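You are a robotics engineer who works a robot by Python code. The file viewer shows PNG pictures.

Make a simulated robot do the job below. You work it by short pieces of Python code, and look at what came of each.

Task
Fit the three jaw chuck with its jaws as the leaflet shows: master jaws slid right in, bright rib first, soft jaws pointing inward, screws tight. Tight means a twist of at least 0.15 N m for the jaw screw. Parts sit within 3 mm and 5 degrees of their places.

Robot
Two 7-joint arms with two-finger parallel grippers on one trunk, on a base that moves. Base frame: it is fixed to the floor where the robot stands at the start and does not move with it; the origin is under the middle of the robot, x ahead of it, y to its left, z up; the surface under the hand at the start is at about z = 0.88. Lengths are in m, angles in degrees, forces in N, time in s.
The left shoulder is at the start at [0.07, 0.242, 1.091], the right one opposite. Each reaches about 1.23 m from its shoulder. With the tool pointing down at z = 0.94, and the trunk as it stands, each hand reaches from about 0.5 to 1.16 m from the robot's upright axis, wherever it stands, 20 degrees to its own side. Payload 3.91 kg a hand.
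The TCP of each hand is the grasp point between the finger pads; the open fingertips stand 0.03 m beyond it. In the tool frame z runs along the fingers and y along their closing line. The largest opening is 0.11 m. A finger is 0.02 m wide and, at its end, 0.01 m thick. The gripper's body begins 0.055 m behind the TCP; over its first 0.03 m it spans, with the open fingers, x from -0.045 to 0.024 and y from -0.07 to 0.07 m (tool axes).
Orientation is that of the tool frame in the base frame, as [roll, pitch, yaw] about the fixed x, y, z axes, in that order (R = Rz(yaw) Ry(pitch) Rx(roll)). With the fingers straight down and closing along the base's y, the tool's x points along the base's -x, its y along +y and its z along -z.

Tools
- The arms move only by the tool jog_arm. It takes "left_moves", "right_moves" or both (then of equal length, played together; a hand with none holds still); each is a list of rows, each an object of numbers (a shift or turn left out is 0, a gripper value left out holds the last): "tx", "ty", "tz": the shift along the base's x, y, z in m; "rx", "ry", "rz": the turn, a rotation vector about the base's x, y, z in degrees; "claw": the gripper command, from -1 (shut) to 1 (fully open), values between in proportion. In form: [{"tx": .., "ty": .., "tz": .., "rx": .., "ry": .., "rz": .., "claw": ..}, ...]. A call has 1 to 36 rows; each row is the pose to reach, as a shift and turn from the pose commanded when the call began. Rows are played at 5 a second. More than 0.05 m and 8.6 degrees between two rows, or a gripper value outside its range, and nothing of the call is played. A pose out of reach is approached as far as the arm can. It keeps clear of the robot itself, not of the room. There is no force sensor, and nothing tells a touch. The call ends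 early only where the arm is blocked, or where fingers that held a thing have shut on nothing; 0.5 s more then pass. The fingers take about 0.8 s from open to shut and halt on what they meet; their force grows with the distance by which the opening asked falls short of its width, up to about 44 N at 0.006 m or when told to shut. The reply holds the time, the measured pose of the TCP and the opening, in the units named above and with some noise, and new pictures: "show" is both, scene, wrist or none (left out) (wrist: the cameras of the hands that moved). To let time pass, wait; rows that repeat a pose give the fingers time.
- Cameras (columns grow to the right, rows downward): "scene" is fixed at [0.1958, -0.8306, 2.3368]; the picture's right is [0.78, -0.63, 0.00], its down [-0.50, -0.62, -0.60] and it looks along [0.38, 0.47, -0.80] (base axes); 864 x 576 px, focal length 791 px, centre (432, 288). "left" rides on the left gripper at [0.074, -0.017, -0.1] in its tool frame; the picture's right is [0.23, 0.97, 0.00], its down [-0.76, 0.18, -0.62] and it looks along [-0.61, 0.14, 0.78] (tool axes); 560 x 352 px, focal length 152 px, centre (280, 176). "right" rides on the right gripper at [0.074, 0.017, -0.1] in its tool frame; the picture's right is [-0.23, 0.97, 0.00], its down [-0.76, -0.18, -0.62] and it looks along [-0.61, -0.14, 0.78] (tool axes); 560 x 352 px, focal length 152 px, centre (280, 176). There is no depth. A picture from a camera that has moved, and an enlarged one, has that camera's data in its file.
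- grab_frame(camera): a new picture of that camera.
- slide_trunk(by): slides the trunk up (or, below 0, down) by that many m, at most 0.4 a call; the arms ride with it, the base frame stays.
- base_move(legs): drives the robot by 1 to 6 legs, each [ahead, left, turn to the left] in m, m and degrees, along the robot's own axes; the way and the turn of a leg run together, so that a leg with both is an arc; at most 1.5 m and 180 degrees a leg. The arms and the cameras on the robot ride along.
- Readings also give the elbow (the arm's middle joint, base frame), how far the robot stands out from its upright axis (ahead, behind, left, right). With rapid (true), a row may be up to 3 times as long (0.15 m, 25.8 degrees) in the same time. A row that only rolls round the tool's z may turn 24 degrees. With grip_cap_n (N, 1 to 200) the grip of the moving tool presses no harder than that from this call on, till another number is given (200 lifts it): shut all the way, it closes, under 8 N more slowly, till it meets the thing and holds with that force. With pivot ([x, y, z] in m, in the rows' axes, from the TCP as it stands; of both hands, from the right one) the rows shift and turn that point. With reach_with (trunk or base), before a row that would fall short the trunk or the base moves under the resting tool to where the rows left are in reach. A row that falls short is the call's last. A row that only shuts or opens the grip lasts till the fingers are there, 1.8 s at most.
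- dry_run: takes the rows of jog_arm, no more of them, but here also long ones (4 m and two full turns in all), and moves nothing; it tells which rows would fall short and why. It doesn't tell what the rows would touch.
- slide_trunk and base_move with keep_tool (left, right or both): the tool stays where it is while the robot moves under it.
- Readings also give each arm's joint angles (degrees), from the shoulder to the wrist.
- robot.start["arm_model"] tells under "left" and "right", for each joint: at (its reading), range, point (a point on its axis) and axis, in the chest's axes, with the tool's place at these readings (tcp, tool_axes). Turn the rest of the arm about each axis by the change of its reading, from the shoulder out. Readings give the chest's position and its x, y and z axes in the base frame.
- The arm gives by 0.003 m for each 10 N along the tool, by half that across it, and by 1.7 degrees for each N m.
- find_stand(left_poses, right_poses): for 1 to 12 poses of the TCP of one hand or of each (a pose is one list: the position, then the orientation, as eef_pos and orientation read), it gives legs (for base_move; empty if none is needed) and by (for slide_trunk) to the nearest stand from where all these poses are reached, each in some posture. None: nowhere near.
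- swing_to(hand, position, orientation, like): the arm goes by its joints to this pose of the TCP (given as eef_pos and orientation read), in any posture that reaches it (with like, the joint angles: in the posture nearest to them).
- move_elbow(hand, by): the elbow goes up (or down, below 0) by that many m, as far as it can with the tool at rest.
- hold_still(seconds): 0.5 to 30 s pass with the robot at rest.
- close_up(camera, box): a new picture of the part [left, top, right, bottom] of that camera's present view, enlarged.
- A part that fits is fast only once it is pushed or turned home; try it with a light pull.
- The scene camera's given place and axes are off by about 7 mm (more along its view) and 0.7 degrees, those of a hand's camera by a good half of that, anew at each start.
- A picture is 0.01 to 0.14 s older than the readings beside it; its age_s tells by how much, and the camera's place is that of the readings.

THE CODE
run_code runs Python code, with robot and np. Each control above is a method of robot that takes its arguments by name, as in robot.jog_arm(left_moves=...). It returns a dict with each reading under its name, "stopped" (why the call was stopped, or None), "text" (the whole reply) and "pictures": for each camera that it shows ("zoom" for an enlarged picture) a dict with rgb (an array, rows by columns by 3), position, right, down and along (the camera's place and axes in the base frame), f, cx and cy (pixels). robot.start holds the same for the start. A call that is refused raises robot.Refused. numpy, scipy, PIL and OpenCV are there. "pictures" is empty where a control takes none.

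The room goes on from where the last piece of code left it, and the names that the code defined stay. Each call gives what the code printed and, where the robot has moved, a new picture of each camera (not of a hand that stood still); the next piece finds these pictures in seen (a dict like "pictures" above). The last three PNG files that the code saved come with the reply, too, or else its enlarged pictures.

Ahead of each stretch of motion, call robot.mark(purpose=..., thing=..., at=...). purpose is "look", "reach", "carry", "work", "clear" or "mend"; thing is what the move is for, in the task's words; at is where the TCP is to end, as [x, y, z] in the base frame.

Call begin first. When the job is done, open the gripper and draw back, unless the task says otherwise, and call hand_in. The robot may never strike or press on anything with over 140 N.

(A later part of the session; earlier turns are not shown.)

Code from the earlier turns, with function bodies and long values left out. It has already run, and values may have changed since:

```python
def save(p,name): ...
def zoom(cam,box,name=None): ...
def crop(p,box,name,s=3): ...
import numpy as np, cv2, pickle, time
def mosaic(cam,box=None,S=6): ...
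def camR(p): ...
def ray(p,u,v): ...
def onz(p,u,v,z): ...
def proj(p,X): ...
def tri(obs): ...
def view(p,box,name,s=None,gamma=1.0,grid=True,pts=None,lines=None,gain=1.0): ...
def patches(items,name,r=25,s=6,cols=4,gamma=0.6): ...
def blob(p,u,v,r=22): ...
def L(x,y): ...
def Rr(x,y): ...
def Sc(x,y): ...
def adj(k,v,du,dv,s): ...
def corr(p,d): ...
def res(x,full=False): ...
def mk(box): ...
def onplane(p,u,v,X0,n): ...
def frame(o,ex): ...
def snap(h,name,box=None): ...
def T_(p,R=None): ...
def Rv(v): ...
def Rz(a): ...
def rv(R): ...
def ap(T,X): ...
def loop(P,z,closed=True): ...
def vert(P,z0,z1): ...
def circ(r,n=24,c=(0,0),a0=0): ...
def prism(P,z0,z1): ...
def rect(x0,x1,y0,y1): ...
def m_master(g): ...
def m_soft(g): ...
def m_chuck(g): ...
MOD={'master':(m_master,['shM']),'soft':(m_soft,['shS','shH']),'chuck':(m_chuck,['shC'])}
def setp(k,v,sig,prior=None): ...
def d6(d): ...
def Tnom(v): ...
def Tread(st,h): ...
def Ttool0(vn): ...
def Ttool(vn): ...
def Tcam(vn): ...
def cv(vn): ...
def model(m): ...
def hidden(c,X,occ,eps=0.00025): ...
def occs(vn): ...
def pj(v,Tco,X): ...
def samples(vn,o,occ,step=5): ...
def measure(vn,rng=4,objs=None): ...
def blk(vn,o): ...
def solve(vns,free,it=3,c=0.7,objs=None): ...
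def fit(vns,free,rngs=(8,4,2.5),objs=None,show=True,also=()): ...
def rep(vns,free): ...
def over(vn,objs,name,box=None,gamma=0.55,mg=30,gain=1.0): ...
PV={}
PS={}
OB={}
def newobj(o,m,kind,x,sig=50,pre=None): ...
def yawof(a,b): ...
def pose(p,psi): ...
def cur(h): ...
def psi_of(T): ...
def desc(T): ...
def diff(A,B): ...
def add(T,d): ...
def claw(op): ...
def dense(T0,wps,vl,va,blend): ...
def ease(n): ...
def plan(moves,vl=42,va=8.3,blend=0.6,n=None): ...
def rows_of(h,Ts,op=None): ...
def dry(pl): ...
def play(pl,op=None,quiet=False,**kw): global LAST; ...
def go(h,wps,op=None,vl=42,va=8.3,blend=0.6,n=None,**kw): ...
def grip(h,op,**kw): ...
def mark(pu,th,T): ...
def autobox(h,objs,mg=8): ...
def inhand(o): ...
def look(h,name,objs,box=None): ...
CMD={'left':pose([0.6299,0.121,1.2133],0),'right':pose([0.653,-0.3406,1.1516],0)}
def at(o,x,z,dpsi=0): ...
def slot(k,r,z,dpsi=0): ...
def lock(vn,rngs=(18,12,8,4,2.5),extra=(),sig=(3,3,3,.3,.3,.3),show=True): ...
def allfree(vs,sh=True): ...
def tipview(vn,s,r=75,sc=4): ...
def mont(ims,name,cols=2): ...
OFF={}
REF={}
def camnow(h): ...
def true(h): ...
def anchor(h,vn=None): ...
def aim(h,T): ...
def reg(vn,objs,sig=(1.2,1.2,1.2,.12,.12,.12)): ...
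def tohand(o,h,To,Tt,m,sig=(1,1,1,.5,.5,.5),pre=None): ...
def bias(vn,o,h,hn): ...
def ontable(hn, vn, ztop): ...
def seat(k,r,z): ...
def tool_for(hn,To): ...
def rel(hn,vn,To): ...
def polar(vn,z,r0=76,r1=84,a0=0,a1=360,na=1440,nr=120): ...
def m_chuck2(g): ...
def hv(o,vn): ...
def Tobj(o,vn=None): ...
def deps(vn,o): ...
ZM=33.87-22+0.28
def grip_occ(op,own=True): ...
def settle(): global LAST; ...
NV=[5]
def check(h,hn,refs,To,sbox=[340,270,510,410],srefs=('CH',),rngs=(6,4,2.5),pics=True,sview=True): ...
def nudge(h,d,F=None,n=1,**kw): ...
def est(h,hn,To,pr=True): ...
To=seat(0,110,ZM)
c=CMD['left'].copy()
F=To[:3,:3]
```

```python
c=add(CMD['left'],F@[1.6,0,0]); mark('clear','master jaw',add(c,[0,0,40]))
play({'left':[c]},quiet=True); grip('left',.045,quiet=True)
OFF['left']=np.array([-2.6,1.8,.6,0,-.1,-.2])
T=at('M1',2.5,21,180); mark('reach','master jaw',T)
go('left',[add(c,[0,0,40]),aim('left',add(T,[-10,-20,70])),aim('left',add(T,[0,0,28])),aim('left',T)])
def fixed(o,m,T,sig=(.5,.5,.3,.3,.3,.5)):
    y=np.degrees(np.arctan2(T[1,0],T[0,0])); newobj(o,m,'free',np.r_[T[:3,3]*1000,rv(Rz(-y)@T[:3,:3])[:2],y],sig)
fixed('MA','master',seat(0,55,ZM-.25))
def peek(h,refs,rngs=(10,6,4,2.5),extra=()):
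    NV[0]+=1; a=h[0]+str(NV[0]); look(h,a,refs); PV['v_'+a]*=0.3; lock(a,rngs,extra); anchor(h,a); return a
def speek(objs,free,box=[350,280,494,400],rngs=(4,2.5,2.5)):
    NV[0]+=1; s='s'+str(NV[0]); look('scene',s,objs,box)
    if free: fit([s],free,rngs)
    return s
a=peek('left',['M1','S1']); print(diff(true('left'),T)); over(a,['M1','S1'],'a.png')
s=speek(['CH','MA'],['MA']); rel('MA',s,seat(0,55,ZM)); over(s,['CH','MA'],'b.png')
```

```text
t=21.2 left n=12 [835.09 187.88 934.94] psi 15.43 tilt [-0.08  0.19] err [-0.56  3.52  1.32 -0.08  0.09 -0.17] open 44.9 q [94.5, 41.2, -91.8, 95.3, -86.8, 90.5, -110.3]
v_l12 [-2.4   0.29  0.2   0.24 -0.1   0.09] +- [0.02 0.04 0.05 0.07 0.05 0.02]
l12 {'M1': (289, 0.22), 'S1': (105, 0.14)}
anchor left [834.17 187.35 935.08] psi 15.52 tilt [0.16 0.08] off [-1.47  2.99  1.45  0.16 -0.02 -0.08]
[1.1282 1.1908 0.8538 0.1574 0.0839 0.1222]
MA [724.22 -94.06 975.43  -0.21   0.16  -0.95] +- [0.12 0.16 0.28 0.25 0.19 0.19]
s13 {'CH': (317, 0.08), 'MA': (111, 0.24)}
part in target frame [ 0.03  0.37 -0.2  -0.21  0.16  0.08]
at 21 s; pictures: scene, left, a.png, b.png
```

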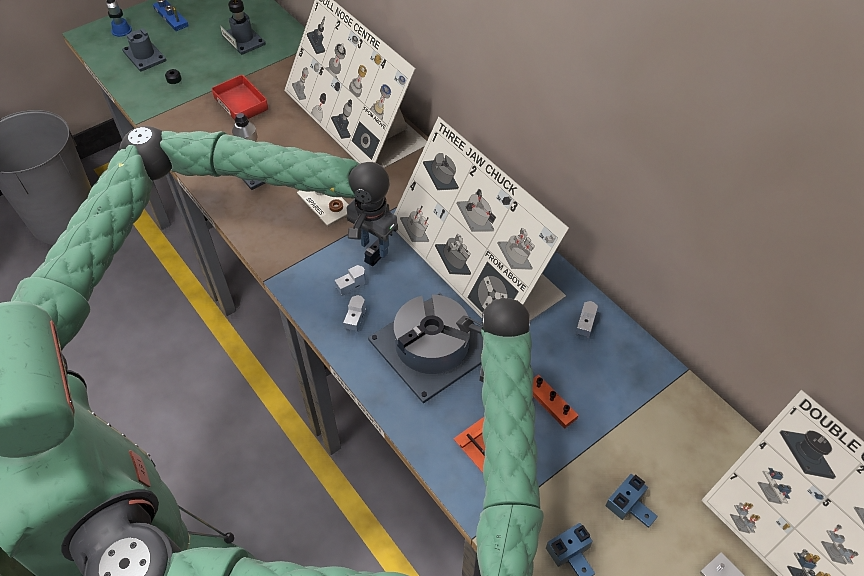

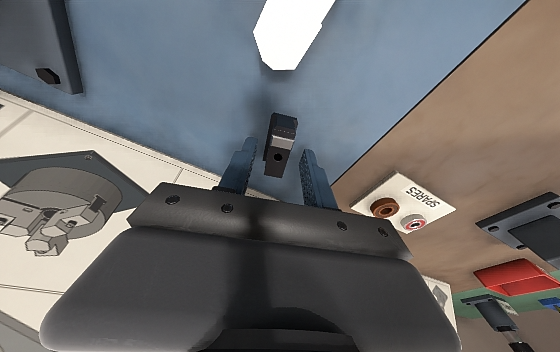

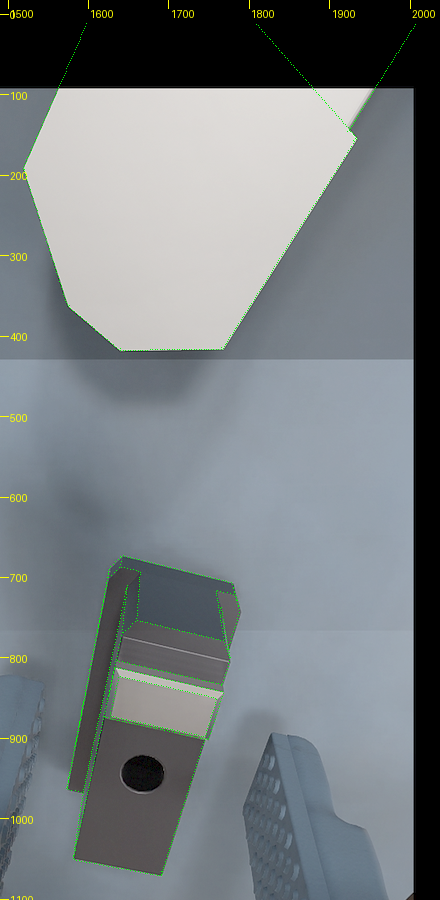

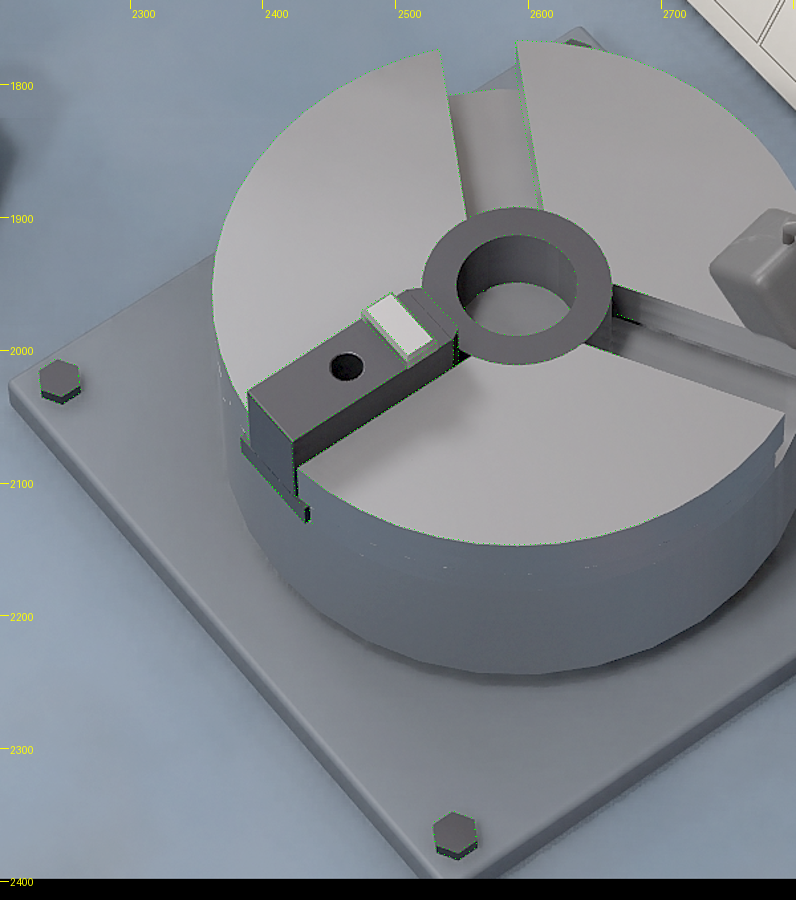

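```python
def take(h,T,g=0.8,pre=None,**kw):
    e=diff(T,true(h)); c=add(CMD[h],np.r_[e[:3]*g,0,0,0])
    if np.linalg.norm(e[:3])>0.7: play({h:[c,c]},{h:[pre,0]},**kw)
    else: grip(h,0,**kw)
def held(h,o,hn,refs,ztop):
    NV[0]+=1; a=h[0]+str(NV[0]); tohand(hn,h,Tobj(o),add(CMD[h],OFF[h]),OB[o][0]); PV[hn][1]=0
    look(h,a,[hn]+refs); PS['v_'+a]=np.array([3,3,3,.1,.1,.1]); fit([a],['v_'+a],(14,10,6,4,2.5),objs=refs,show=False)
    fit([a],['v_'+a,hn],(8,4,2.5,2.5)); ontable(hn,a,ztop); anchor(h,a); return a
take('left',T,pre=.032)
a=held('left','M1','hM1',['S1','CH'],PV['zt'][0]+PV['shM'][0]); over(a,['hM1'],'a.png',mg=60); over(a,['hM1','S1','CH'],'b.png')
```

```text
t=22.0 left n=2 [833.81 185.32 933.68] psi 15.33 tilt [0.03 0.26] err [-0.94  1.91  0.74  0.03  0.16 -0.27] open 19.8 q [94.5, 41.1, -91.8, 95.4, -86.8, 90.6, -110.1]
v_l14 [-1.2   1.29  1.31 -0.06 -0.06  0.14] +- [0.02 0.03 0.17 0.06 0.08 0.01]
hM1 [  2.72   0.04 -21.16   0.1   -0.03 180.04] +- [0.05 0.03 0.11 0.1  0.05 0.08]
l14 {'hM1': (241, 0.22), 'S1': (104, 0.14), 'CH': (89, 0.17)}
hM1 [   2.48   -0.06  -20.54    0.02    0.2  -180.02] free fit minus that [  0.25   0.1   -0.62   0.08  -0.23 360.06]
anchor left [833.21 185.72 933.78] psi 15.47 tilt [-0.03  0.2 ] off [-1.53  2.31  0.84 -0.03  0.1  -0.13]
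at 22 s; pictures: scene, left, a.png, b.png
```

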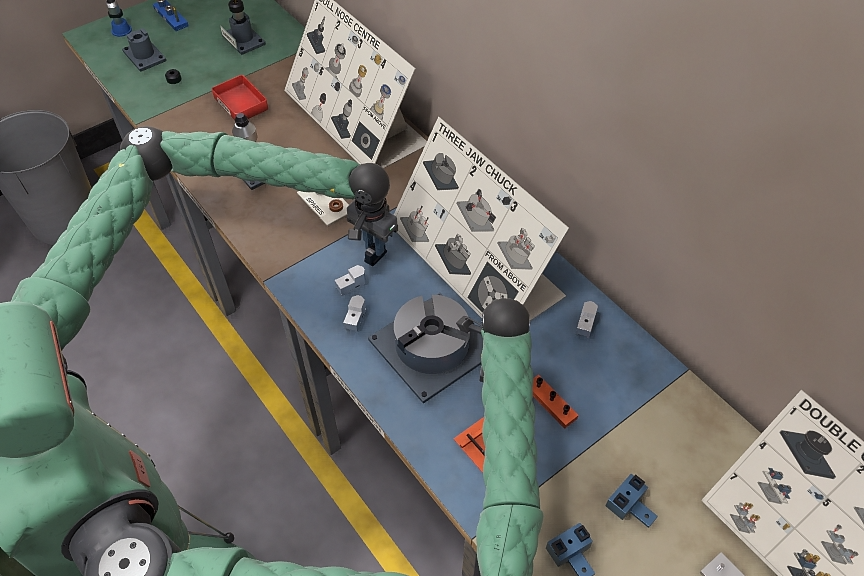

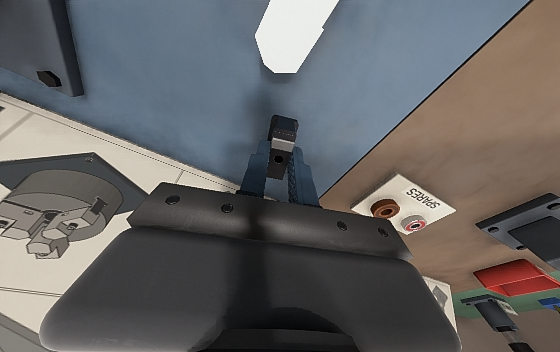

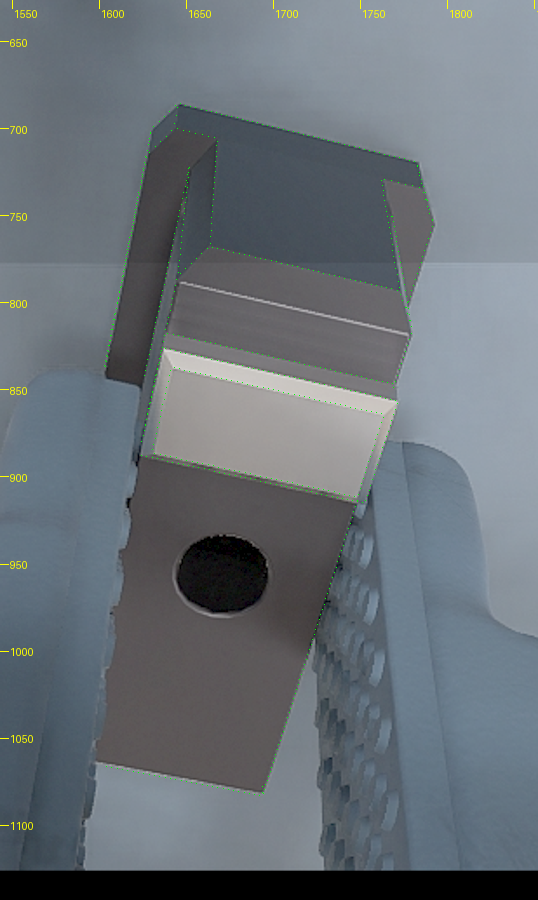

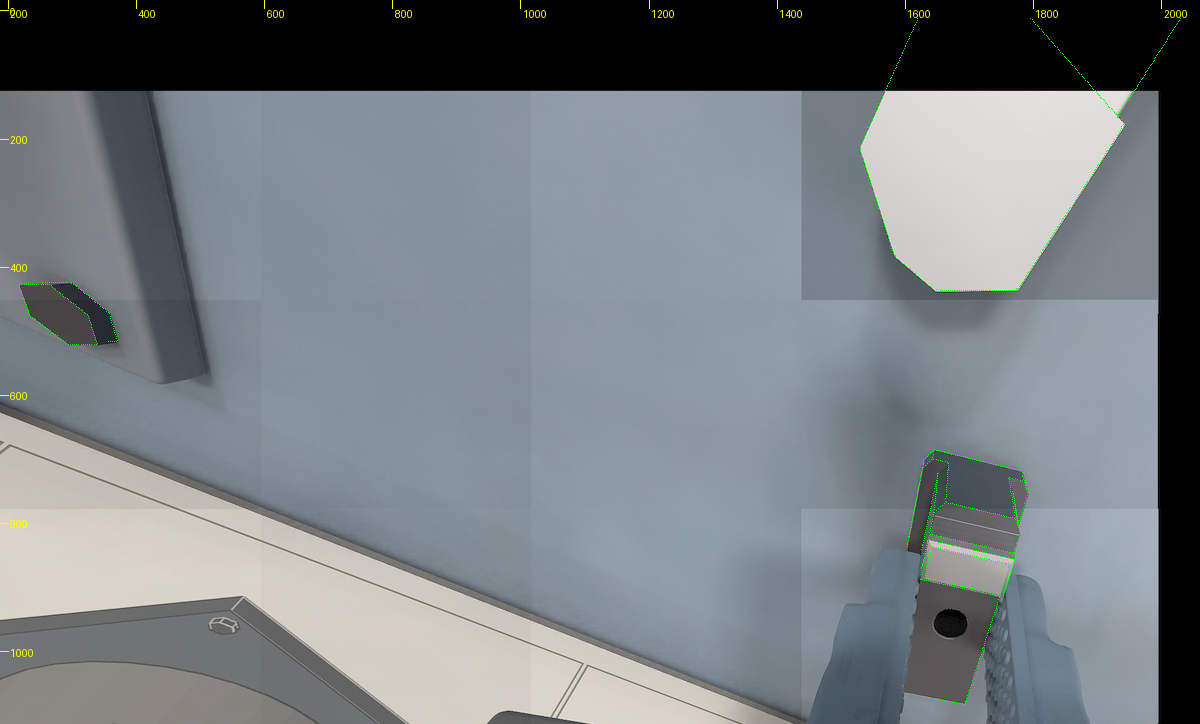

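```python
def m_master2(g):
    H,fh,w,fw=g('shM'); xr,xn,xc,nw,nfw,r0,r1,rz,rc,rw,xrt,wt,nz0,nz1,nz2=g('shM2')
    B=[(xr,-w),(xc,-w),(xn,-nw),(xn,nw),(xc,w),(xr,w)]; Fo=[(xr,-fw),(xc,-fw),(xn,-nfw),(xn,nfw),(xc,fw),(xr,fw)]; f=fh-H
    E=[((xrt,-w,0),(xrt,w,0)),((xn,-nw,nz2),(xn,nw,nz2)),((xr,-fw,-H),(xr,fw,-H)),((xn,-nfw,-H+nz0),(xn,nfw,-H+nz0))]
    for s in(1,-1):
        E+=[((xr,s*wt,0),(r0,s*wt,0)),((r0,s*wt,0),(r1,s*wt,0)),((r1,s*wt,0),(xc,s*wt,0)),((xc,s*w,0),(xn,s*nw,nz2)),((xr,s*w,f),(xc,s*w,f)),((xr,s*fw,f),(xc,s*fw,f)),((xr,s*fw,f),(xr,s*w,f)),((xn,s*nfw,f+nz1),(xn,s*nw,f+nz1)),((xn,s*nfw,f+nz1),(xc,s*fw,f)),((xr,s*fw,-H),(xc,s*fw,-H)),((xn,s*nfw,-H+nz0),(xc,s*fw,-H))]
    E+=vert(B,f,0)+vert(Fo,-H,f)+[((r0,-w,0),(r0,w,0)),((r1,-w,0),(r1,w,0))]+loop(rect(r0+rc,r1-rc,-rw+rc,rw-rc),rz)+loop(rect(r0,r1,-rw,rw),rz-rc)
    sh=lambda P:[(a*.99,b*.99) for a,b in P]
    return E,[prism(sh(B),-H,0),prism(sh(Fo),-H,f),np.r_[prism(rect(r0,r1,-rw,rw),0,rz-rc),prism(rect(r0+rc,r1-rc,-rw+rc,rw-rc),0,rz)]]
MOD['master']=(m_master2,['shM','shM2']); setp('shM2',[-25,30,27,8,12,12,22,4,1,10,-25,10,0,0,0],[.02]+[.3]*14)
vs=['s0','l0','l1','r0','r1','l2','r2','s2','l3','l12','l4','l5','s5','l7','s7','l9','s9','l10','s13']
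for v in vs: 
    if v[0]!='s': PS['v_'+v]=np.array([1.2,1.2,1.2,.08,.08,.08])
PS['hM2']=np.array([1,1,1,.3,.3,.3])
fit(vs,allfree(vs),(2.5,2.5),show=False); rep([],['CH','zt','shM','shM2','shC','shS','hM2','MA','c_left','v_l12'])
PS['hM1']=np.array([1,1,1,.3,.3,.3]); fit(['l14'],['v_l14','hM1'],(4,2.5,2.5)); ontable('hM1','l14',PV['zt'][0]+PV['shM'][0])
```

```text
CH [779.58 -95.68 963.38  -1.05] +- [0.29 0.34 0.32 0.08]
zt [879.33] +- [0.33]
shM [33.89  7.44  9.84 13.98] +- [0.03 0.04 0.02 0.02]
shM2 [-25.    29.94  26.72   8.    11.96  11.93  21.89   4.08   1.03   9.94 -24.73   9.94   0.11   0.01   0.02] +- [0.02 0.03 0.07 0.02 0.08 0.03 0.04 0.02 0.01 0.02 0.03 0.01 0.05 0.09 0.03]
shC [ 10.33  14.06  22.01  14.31  25.07  16.03  88.95   6.24 -68.01   0.26] +- [0.01 0.04 0.03 0.09 0.01 0.01 0.02 0.01 0.03 0.01]
shS [21.64  5.04 14.39 11.33 35.83 43.82  4.02] +- [0.04 0.05 0.02 0.01 0.02 0.02 0.03]
hM2 [ -3.63  -0.14 -20.74  -0.02  -0.08   0.1 ] +- [0.12 0.15 0.12 0.06 0.05 0.09]
MA [724.52 -94.39 975.43  -0.23  -0.01  -1.09] +- [0.31 0.33 0.29 0.25 0.18 0.2 ]
c_left [ 0.17  0.99 -3.21 -0.24 -0.69 -0.4 ] +- [0.1  0.1  0.1  0.03 0.06 0.07]
v_l12 [-1.86 -0.   -0.01  0.13 -0.02  0.04] +- [0.43 0.33 0.32 0.06 0.05 0.03]
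v_l14 [-0.7   1.    1.21 -0.05 -0.05  0.11] +- [0.02 0.03 0.17 0.06 0.08 0.01]
hM1 [   2.33   -0.09  -20.51    0.06    0.18 -180.1 ] +- [0.05 0.03 0.11 0.1  0.05 0.07]
l14 {'hM1': (246, 0.11), 'S1': (104, 0.11), 'CH': (89, 0.18)}
hM1 [  2.3   -0.11 -20.44   0.03   0.21 179.89] free fit minus that [   0.03    0.01   -0.07    0.03   -0.03 -359.99]
at 22 s; pictures: none, as the robot has not moved
```

```python
anchor('left','l14'); OFF['left']=np.array([-2,1.6,1.2,0,.1,-.1])
To=seat(2,110,ZM); T=tool_for('hM1',seat(2,119,ZM)); print(desc(T)); mark('carry','master jaw',T)
c=CMD['left']
go('left',[add(c,[0,-5,45,0,0,4]),aim('left',add(tool_for('hM1',seat(2,140,ZM+.5)),[0,5,0,0,0,-3])),aim('left',T)])
d=check('left','hM1',['CH','MA'],To,sbox=[370,255,514,351],rngs=(12,8,4,2.5))
```

```text
anchor left [833.72 185.43 933.67] psi 15.44 tilt [-0.03  0.21] off [-1.02  2.02  0.73 -0.03  0.11 -0.16]
[839.74   4.41 995.98] psi 59.06 tilt [-0.16  0.13]
t=24.1 left n=8 [840.88   4.99 995.19] psi 58.98 tilt [-0.31 -0.02] err [-0.86  2.18  0.41 -0.15 -0.05 -0.17] open 19.8 q [98.4, 24.9, -90.7, 88.2, -83.0, 92.5, -57.4]
v_l15 [-1.7  -1.26  1.03  0.07 -0.05  0.04] +- [0.03 0.02 0.04 0.02 0.02 0.01]
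hM1 [  2.29  -0.1  -20.42  -0.01   0.25 179.92] +- [0.03 0.02 0.07 0.07 0.04 0.06]
l15 {'hM1': (246, 0.11), 'CH': (654, 0.09)}
s15 {'CH': (276, 0.1), 'hM1': (69, 0.32)}
anchor left [840.55   3.61 995.5 ] psi 59.02 tilt [-0.24 -0.07] off [-1.19  0.81  0.72 -0.08 -0.1  -0.13]
part in target frame [-8.75  1.18 -0.46  0.17  0.08 -0.  ]
at 24 s; pictures: scene, left, a.png, b.png
```

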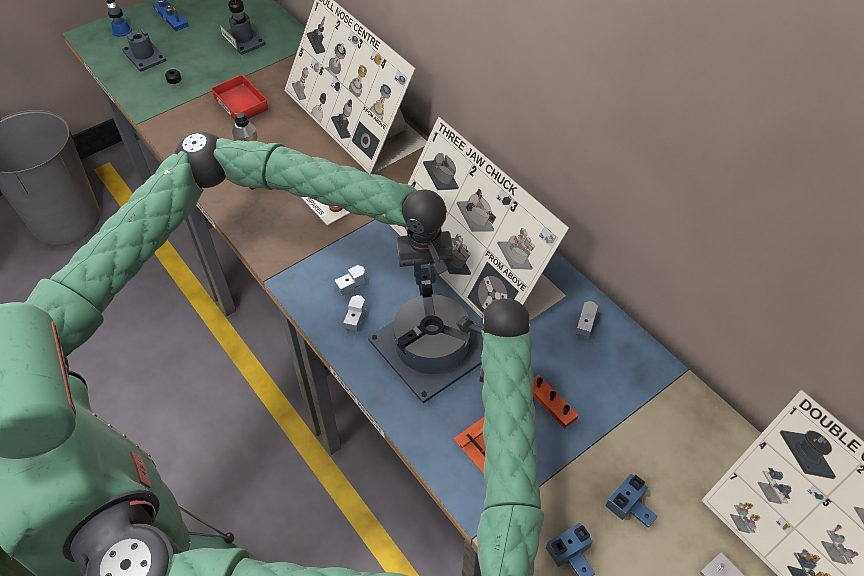

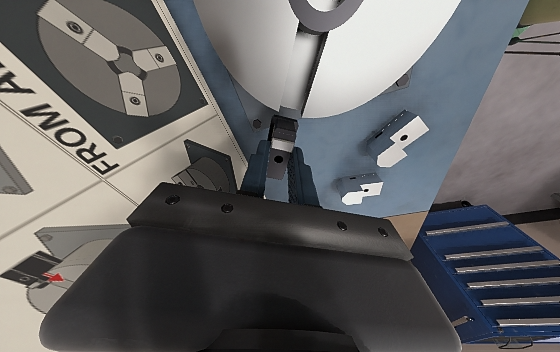

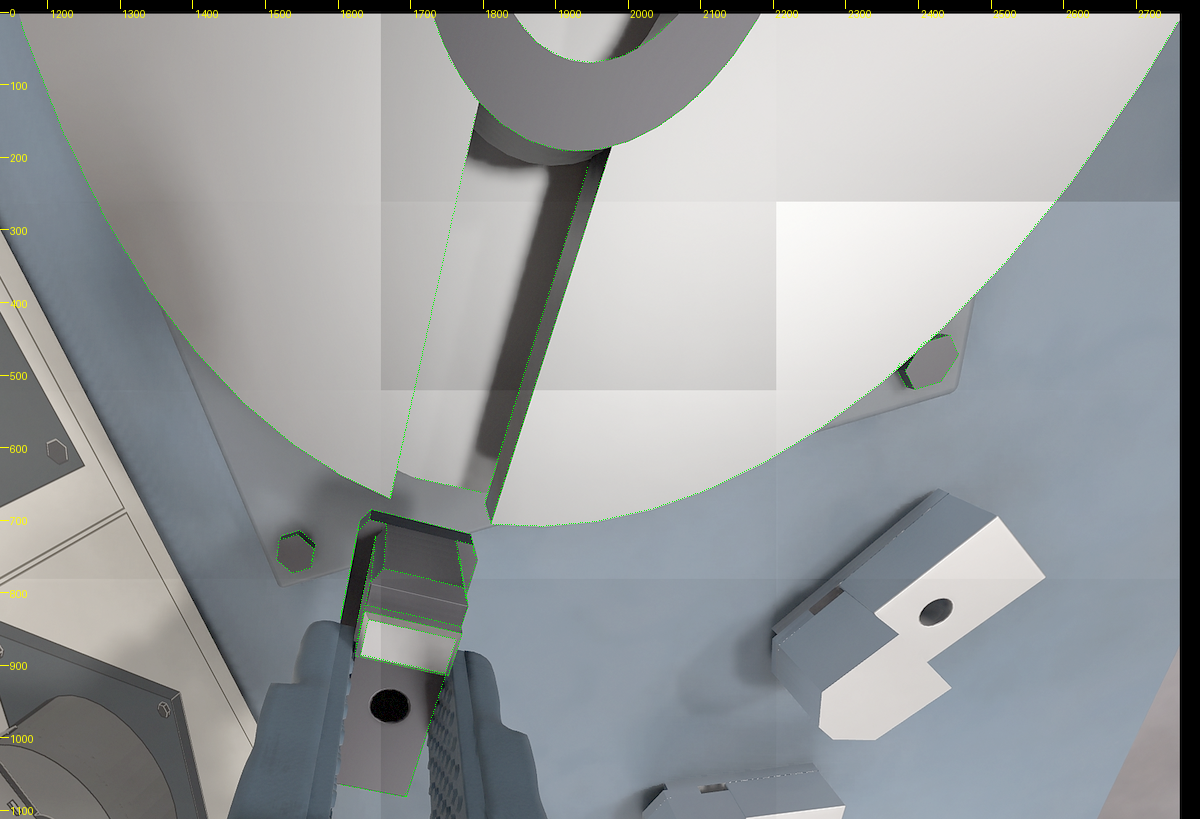

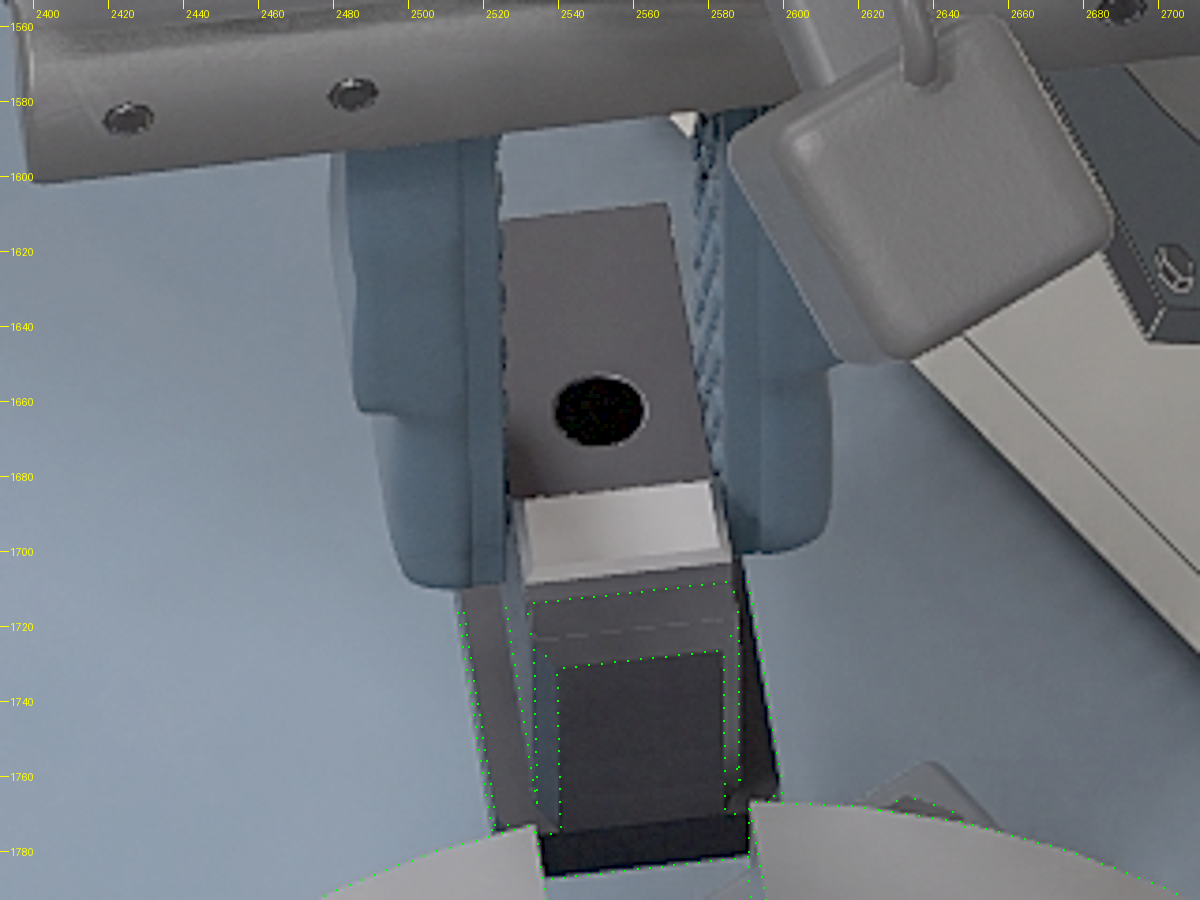

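```python
mark('work','master jaw',tool_for('hM1',seat(2,55,ZM)))
nudge('left',[8.5,-1.0,.45],To,n=3)
d=check('left','hM1',['CH','S2'],To,sbox=[370,255,514,351],pics=False,sview=False); over(REF['left'],['CH','hM1'],'a.png',box=[1500,550,1900,950])
```

```text
t=24.9 left n=3 [836.56  -1.72 995.16] psi 58.90 tilt [-0.18  0.  ] err [ 0.06  2.24 -0.07 -0.02 -0.03 -0.26] open 19.8 q [98.4, 24.6, -90.6, 88.7, -82.9, 92.4, -56.6]
v_l16 [-2.8  -1.97  0.38 -0.1  -0.04  0.01] +- [0.02 0.01 0.03 0.01 0.01 0.01]
hM1 [  2.27  -0.13 -20.41   0.04   0.22 179.93] +- [0.04 0.03 0.07 0.07 0.05 0.06]
l16 {'hM1': (229, 0.14), 'CH': (767, 0.1), 'S2': (241, 0.22)}
anchor left [835.11  -3.31 995.11] psi 58.91 tilt [-0.28 -0.04] off [-1.39  0.65 -0.12 -0.12 -0.07 -0.25]
part in target frame [ 0.03  0.12 -0.83  0.22  0.01 -0.11]
at 25 s; pictures: scene, left, a.png
```

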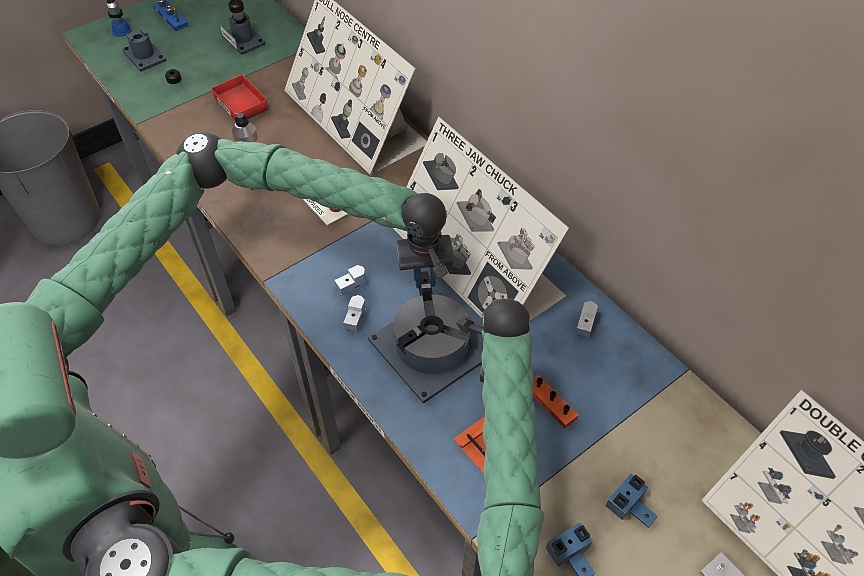

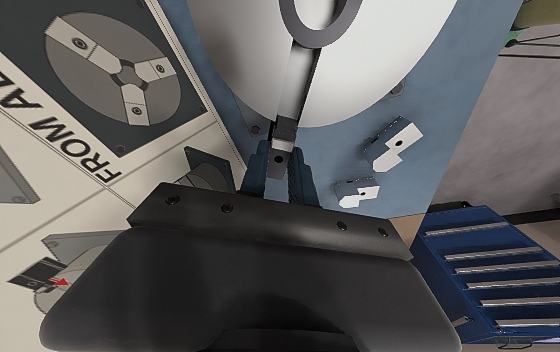

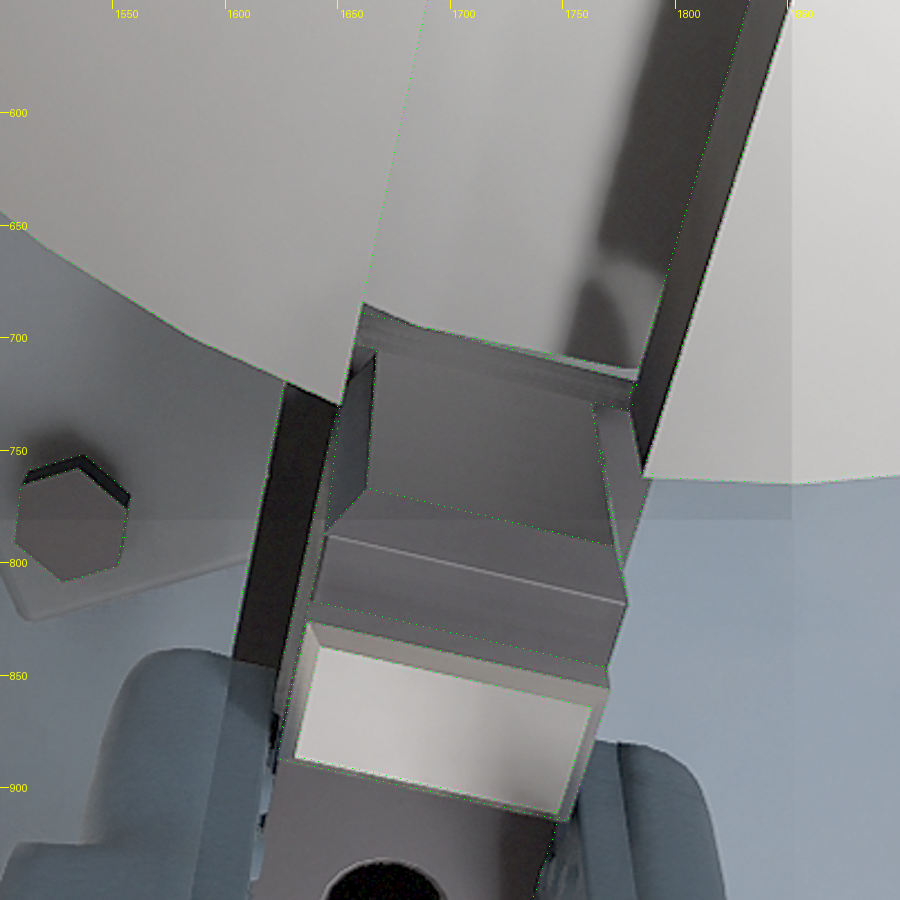

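```python
c=CMD['left']; F=To[:3,:3]
play({'left':[add(c,F@[.2,0,.65]),add(c,F@[2,0,.75]),add(c,F@[4.5,0,.8])]})
d=check('left','hM1',['CH','S2'],To,sbox=[370,255,514,351],pics=False,sview=False); over(REF['left'],['CH','hM1'],'a.png',box=[1500,550,1900,950])
```

```text
t=26.0 left n=3 [833.15  -5.77 996.49] psi 58.92 tilt [-0.13 -0.01] err [-1.03  2.04  0.46  0.03 -0.04 -0.23] open 19.8 q [98.5, 24.4, -90.6, 89.0, -82.9, 92.6, -56.1]
v_l17 [-1.58 -1.26 -0.43 -0.03 -0.04 -0.  ] +- [0.02 0.01 0.03 0.01 0.01 0.01]
hM1 [  2.28  -0.11 -20.42   0.05   0.27 179.94] +- [0.03 0.03 0.07 0.07 0.05 0.06]
l17 {'hM1': (227, 0.12), 'CH': (797, 0.1), 'S2': (223, 0.22)}
anchor left [832.52  -6.8  996.46] psi 58.92 tilt [-0.17 -0.05] off [-1.65  1.02  0.43 -0.   -0.08 -0.24]
part in target frame [ 4.31 -0.34  0.51  0.18  0.15 -0.09]
at 26 s; pictures: scene, left, a.png
```

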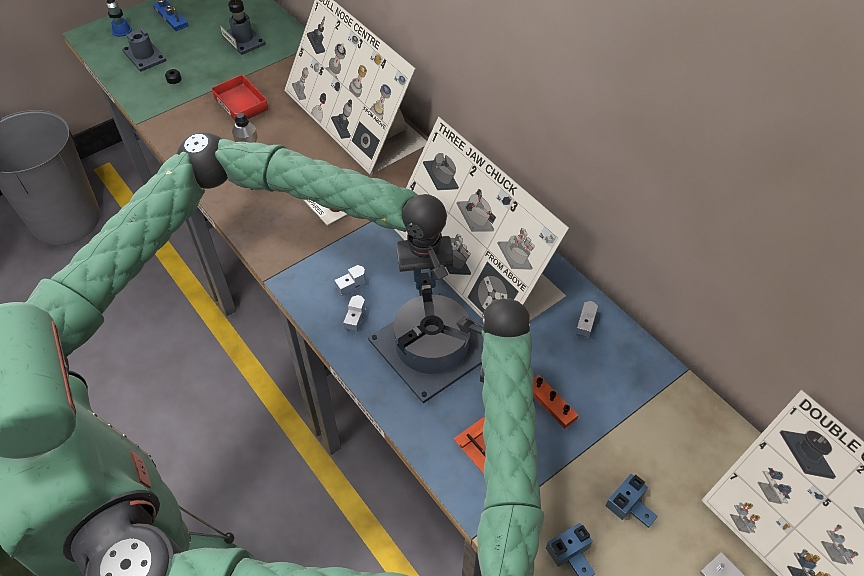

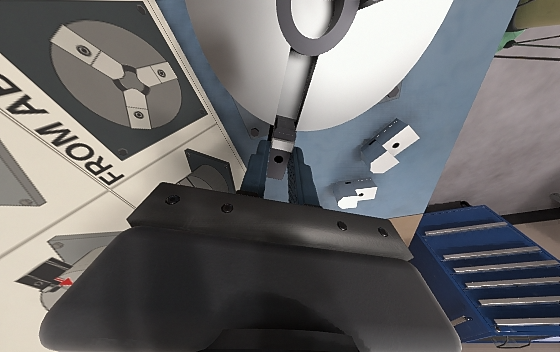

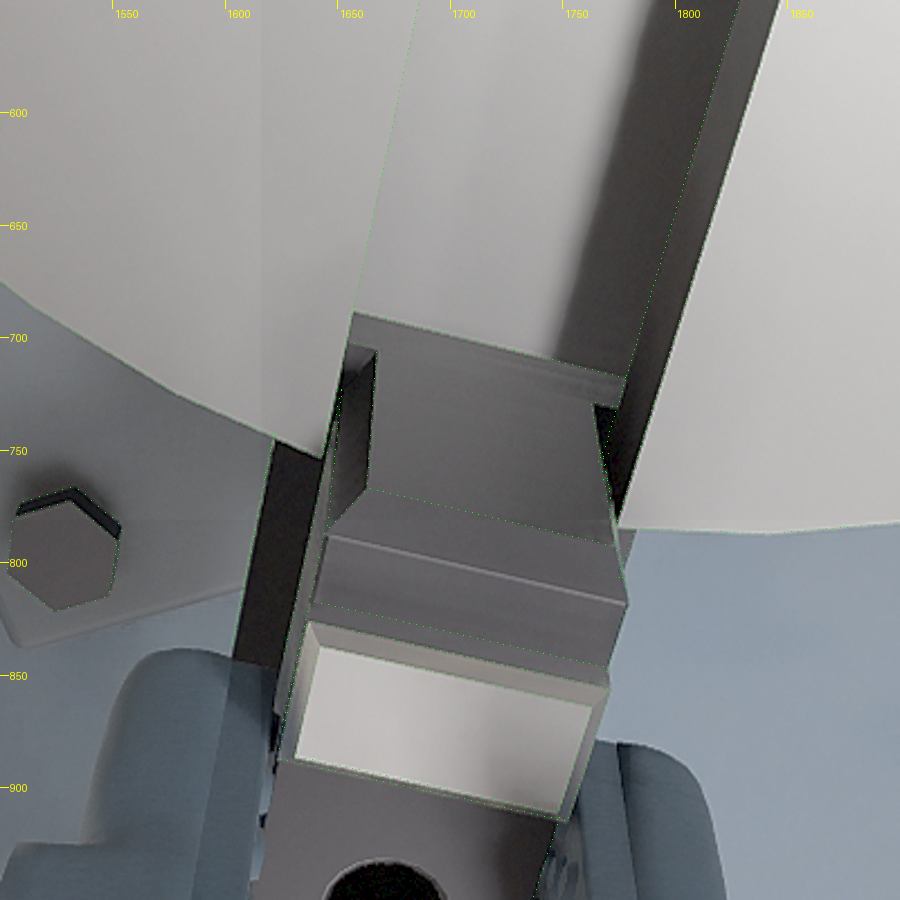

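```python
c=CMD['left']
play({'left':[add(c,np.r_[F@[x,.3,-.45],0,0,.1]) for x in(3,10,20,30,40,48,52,53.5)]})
d=check('left','hM1',['CH','MA'],seat(2,55,ZM),pics=False,sview=False)
if abs(d[0])<.6:
    c=CMD['left']; play({'left':[add(c,F@[-2.5,0,0]),add(c,F@[-5,0,0])]})
    d=check('left','hM1',['CH','MA'],seat(2,55,ZM),sview=False)
```

```text
t=27.7 left n=8 [806.72 -49.27 996.44] psi 58.91 tilt [-0.07 -0.02] err [-0.11  4.53  0.86  0.09 -0.05 -0.35] open 19.8 q [98.9, 21.5, -90.8, 90.6, -82.3, 91.9, -51.6]
v_l18 [-2.44 -1.67 -0.07 -0.03 -0.13  0.09] +- [0.02 0.01 0.02 0.01 0.01 0.01]
hM1 [  2.27  -0.12 -20.42   0.1    0.26 179.92] +- [0.04 0.03 0.08 0.08 0.07 0.06]
l18 {'hM1': (189, 0.12), 'CH': (901, 0.17), 'MA': (371, 0.65)}
anchor left [806.31 -50.61 996.41] psi 58.99 tilt [-0.1  -0.15] off [-0.53  3.2   0.82  0.07 -0.18 -0.26]
part in target frame [ 0.33 -0.18  0.46  0.27  0.26 -0.03]
t=28.6 left n=2 [808.95 -46.87 995.54] psi 58.90 tilt [-0.36  0.06] err [-0.47  2.65 -0.04 -0.2   0.03 -0.35] open 19.8 q [98.8, 21.7, -90.7, 90.5, -82.3, 91.9, -52.1]
v_l19 [-2.31 -1.76  1.35  0.11 -0.13 -0.03] +- [0.02 0.01 0.02 0.01 0.01 0.01]
hM1 [  2.28  -0.1  -20.44  -0.     0.28 179.92] +- [0.04 0.03 0.08 0.08 0.07 0.06]
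l19 {'hM1': (205, 0.12), 'CH': (885, 0.17), 'MA': (367, 0.58)}
anchor left [807.89 -48.41 996.52] psi 58.88 tilt [-0.25 -0.06] off [-1.53  1.11  0.94 -0.09 -0.09 -0.38]
part in target frame [-2.31  0.03  0.55  0.18  0.1  -0.15]
at 29 s; pictures: scene, left, a.png
```

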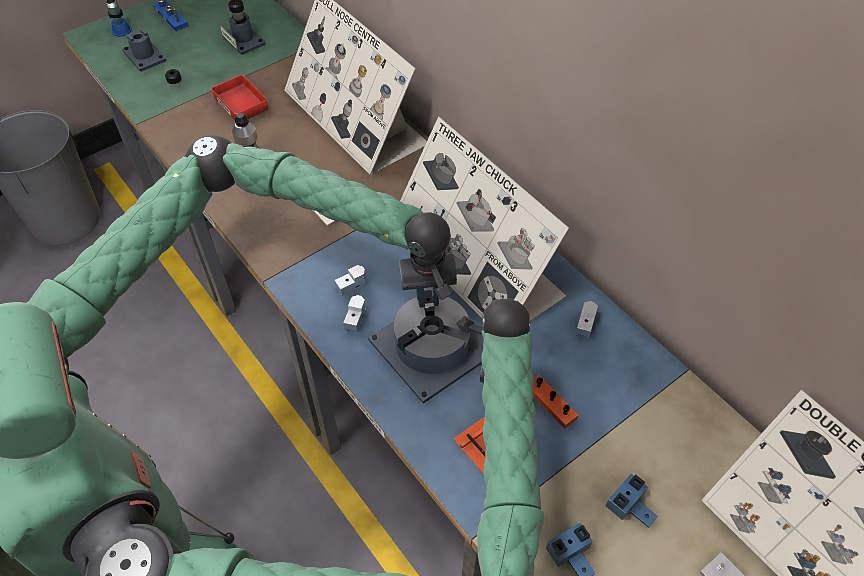

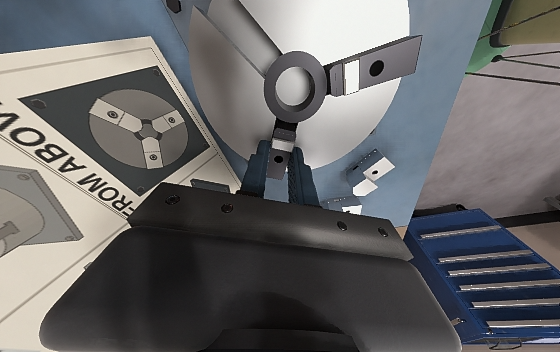

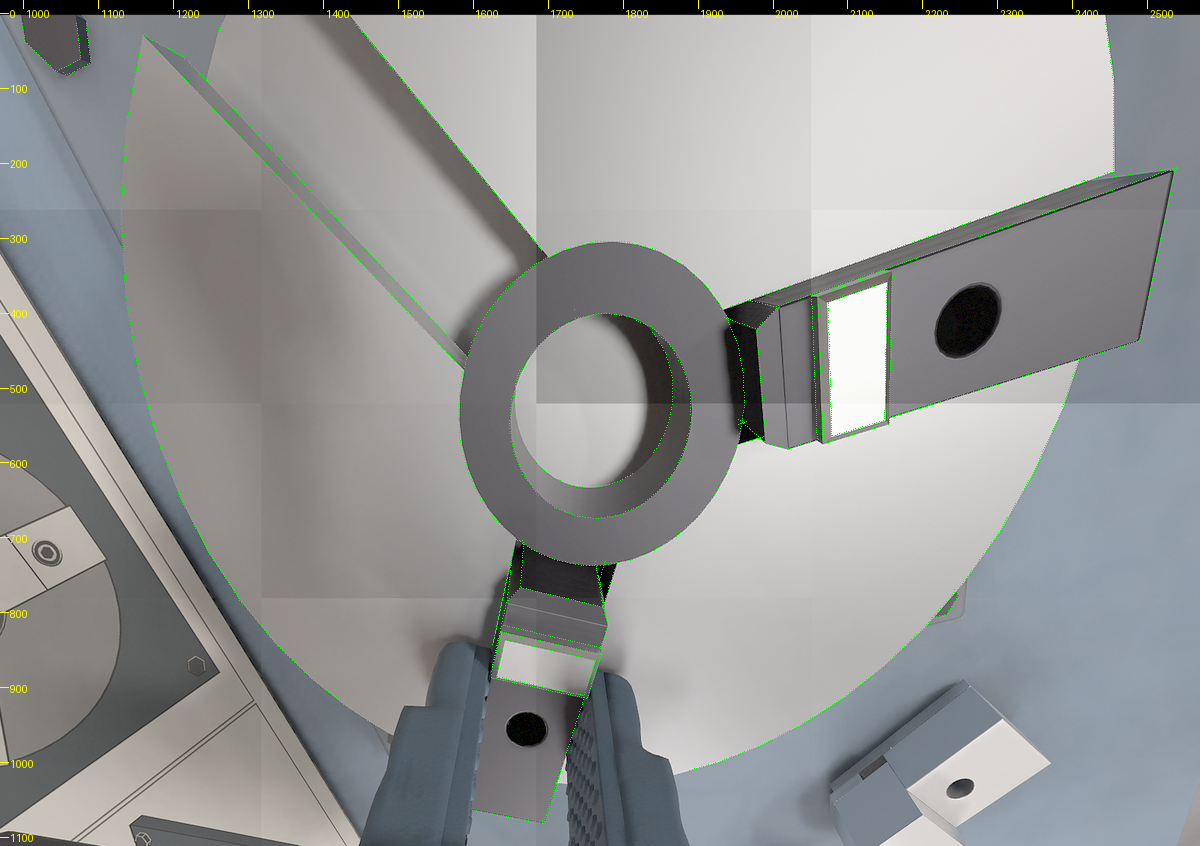

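```python
c=CMD['left']
play({'left':[add(c,F@[x,0,-.7]) for x in(2.5,5.5,7.5,7.5)]})
d=check('left','hM1',['CH','MA'],seat(2,55,ZM),pics=False,sview=False)
c=CMD['left']; play({'left':[add(c,F@[-3.5,0,0]),add(c,F@[-6.3,0,0])]})
d=check('left','hM1',['CH','MA'],seat(2,55,ZM),sview=False)
```

```text
t=29.7 left n=4 [806.6  -48.86 996.59] psi 58.98 tilt [ 0.26 -0.21] err [ 1.05  7.08  1.71  0.42 -0.24 -0.28] open 19.8 q [99.0, 21.2, -90.9, 90.5, -82.5, 92.2, -51.4]
v_l20 [-1.54 -2.15  0.25  0.04 -0.09  0.07] +- [0.02 0.01 0.02 0.01 0.01 0.01]
hM1 [  2.27  -0.1  -20.43  -0.01   0.28 179.92] +- [0.04 0.03 0.08 0.09 0.07 0.06]
l20 {'hM1': (181, 0.11), 'CH': (899, 0.16), 'MA': (371, 0.67)}
anchor left [806.45 -50.98 996.22] psi 59.05 tilt [ 0.3 -0.3] off [ 0.9   4.96  1.34  0.46 -0.33 -0.21]
part in target frame [0.42 0.1  0.28 0.1  0.7  0.02]
t=30.6 left n=2 [809.14 -48.52 996.42] psi 59.09 tilt [-0.28  0.11] err [ 0.34  2.03  1.54 -0.12  0.08 -0.17] open 19.8 q [98.8, 21.6, -90.7, 90.4, -82.3, 92.0, -51.9]
v_l21 [-2.02 -1.14  0.32  0.14 -0.12 -0.1 ] +- [0.02 0.02 0.02 0.01 0.01 0.01]
hM1 [  2.27  -0.11 -20.43   0.01   0.27 179.92] +- [0.04 0.03 0.08 0.09 0.07 0.06]
l21 {'hM1': (196, 0.11), 'CH': (888, 0.18), 'MA': (372, 0.55)}
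anchor left [807.76 -49.27 996.47] psi 58.98 tilt [-0.14 -0.01] off [-1.04  1.27  1.59  0.02 -0.04 -0.27]
part in target frame [-1.52  0.34  0.5   0.09  0.16 -0.04]
at 31 s; pictures: scene, a.png
```

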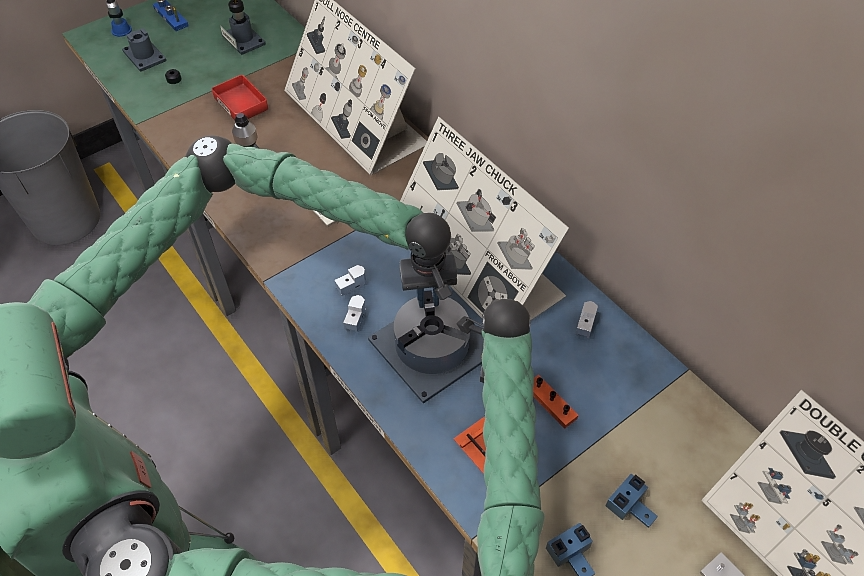

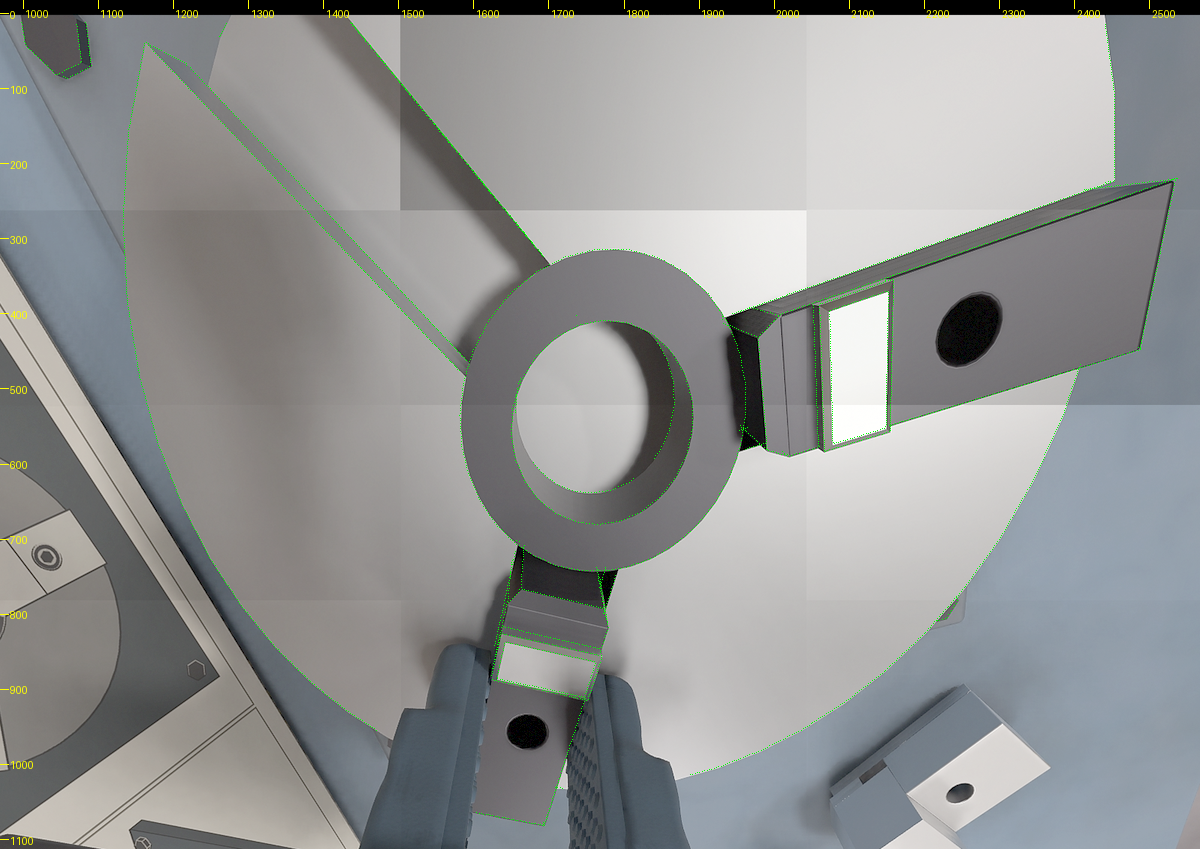

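```python
c=CMD['left']
play({'left':[add(c,F@[2,-.2,0]),add(c,F@[3,-.2,0])]},quiet=True)
mark('clear','master jaw',add(CMD['left'],[0,0,40])); grip('left',.05)
fixed('MB','master',seat(2,55,ZM-.25))
a=peek('left',['CH','MA','MB'],extra=['MA','MB']); rel('MA',a,seat(0,55,ZM)); rel('MB',a,seat(2,55,ZM)); over(a,['CH','MA','MB'],'a.png')
```

```text
t=32.4 left n=1 [808.43 -50.12 995.57] psi 58.89 tilt [-0.01  0.21] err [ 1.35  2.9   0.69  0.15  0.17 -0.36] open 49.9 q [98.7, 21.4, -90.7, 90.3, -82.3, 92.1, -51.8]
v_l22 [-2.17 -0.07 -0.17 -0.65  1.22  0.7 ] +- [0.05 0.04 0.04 0.03 0.04 0.02]
MA [722.64 -94.04 975.47  -0.28   0.07  -1.12] +- [0.07 0.04 0.15 0.15 0.22 0.07]
MB [ 807.19  -48.75  975.6    -0.01    0.59 -121.24] +- [0.1  0.14 0.24 0.19 0.18 0.13]
l22 {'CH': (545, 1.03), 'MA': (205, 0.89), 'MB': (98, 0.25)}
anchor left [808.59 -50.   994.68] psi 59.60 tilt [-0.67  1.42] off [ 1.51  3.01 -0.2  -0.5   1.39  0.33]
part in target frame [-1.97  0.6  -0.06 -0.28  0.07 -0.07]
part in target frame [ 0.55 -0.56  0.07 -0.01  0.59 -0.19]
at 32 s; pictures: scene, left, a.png
```

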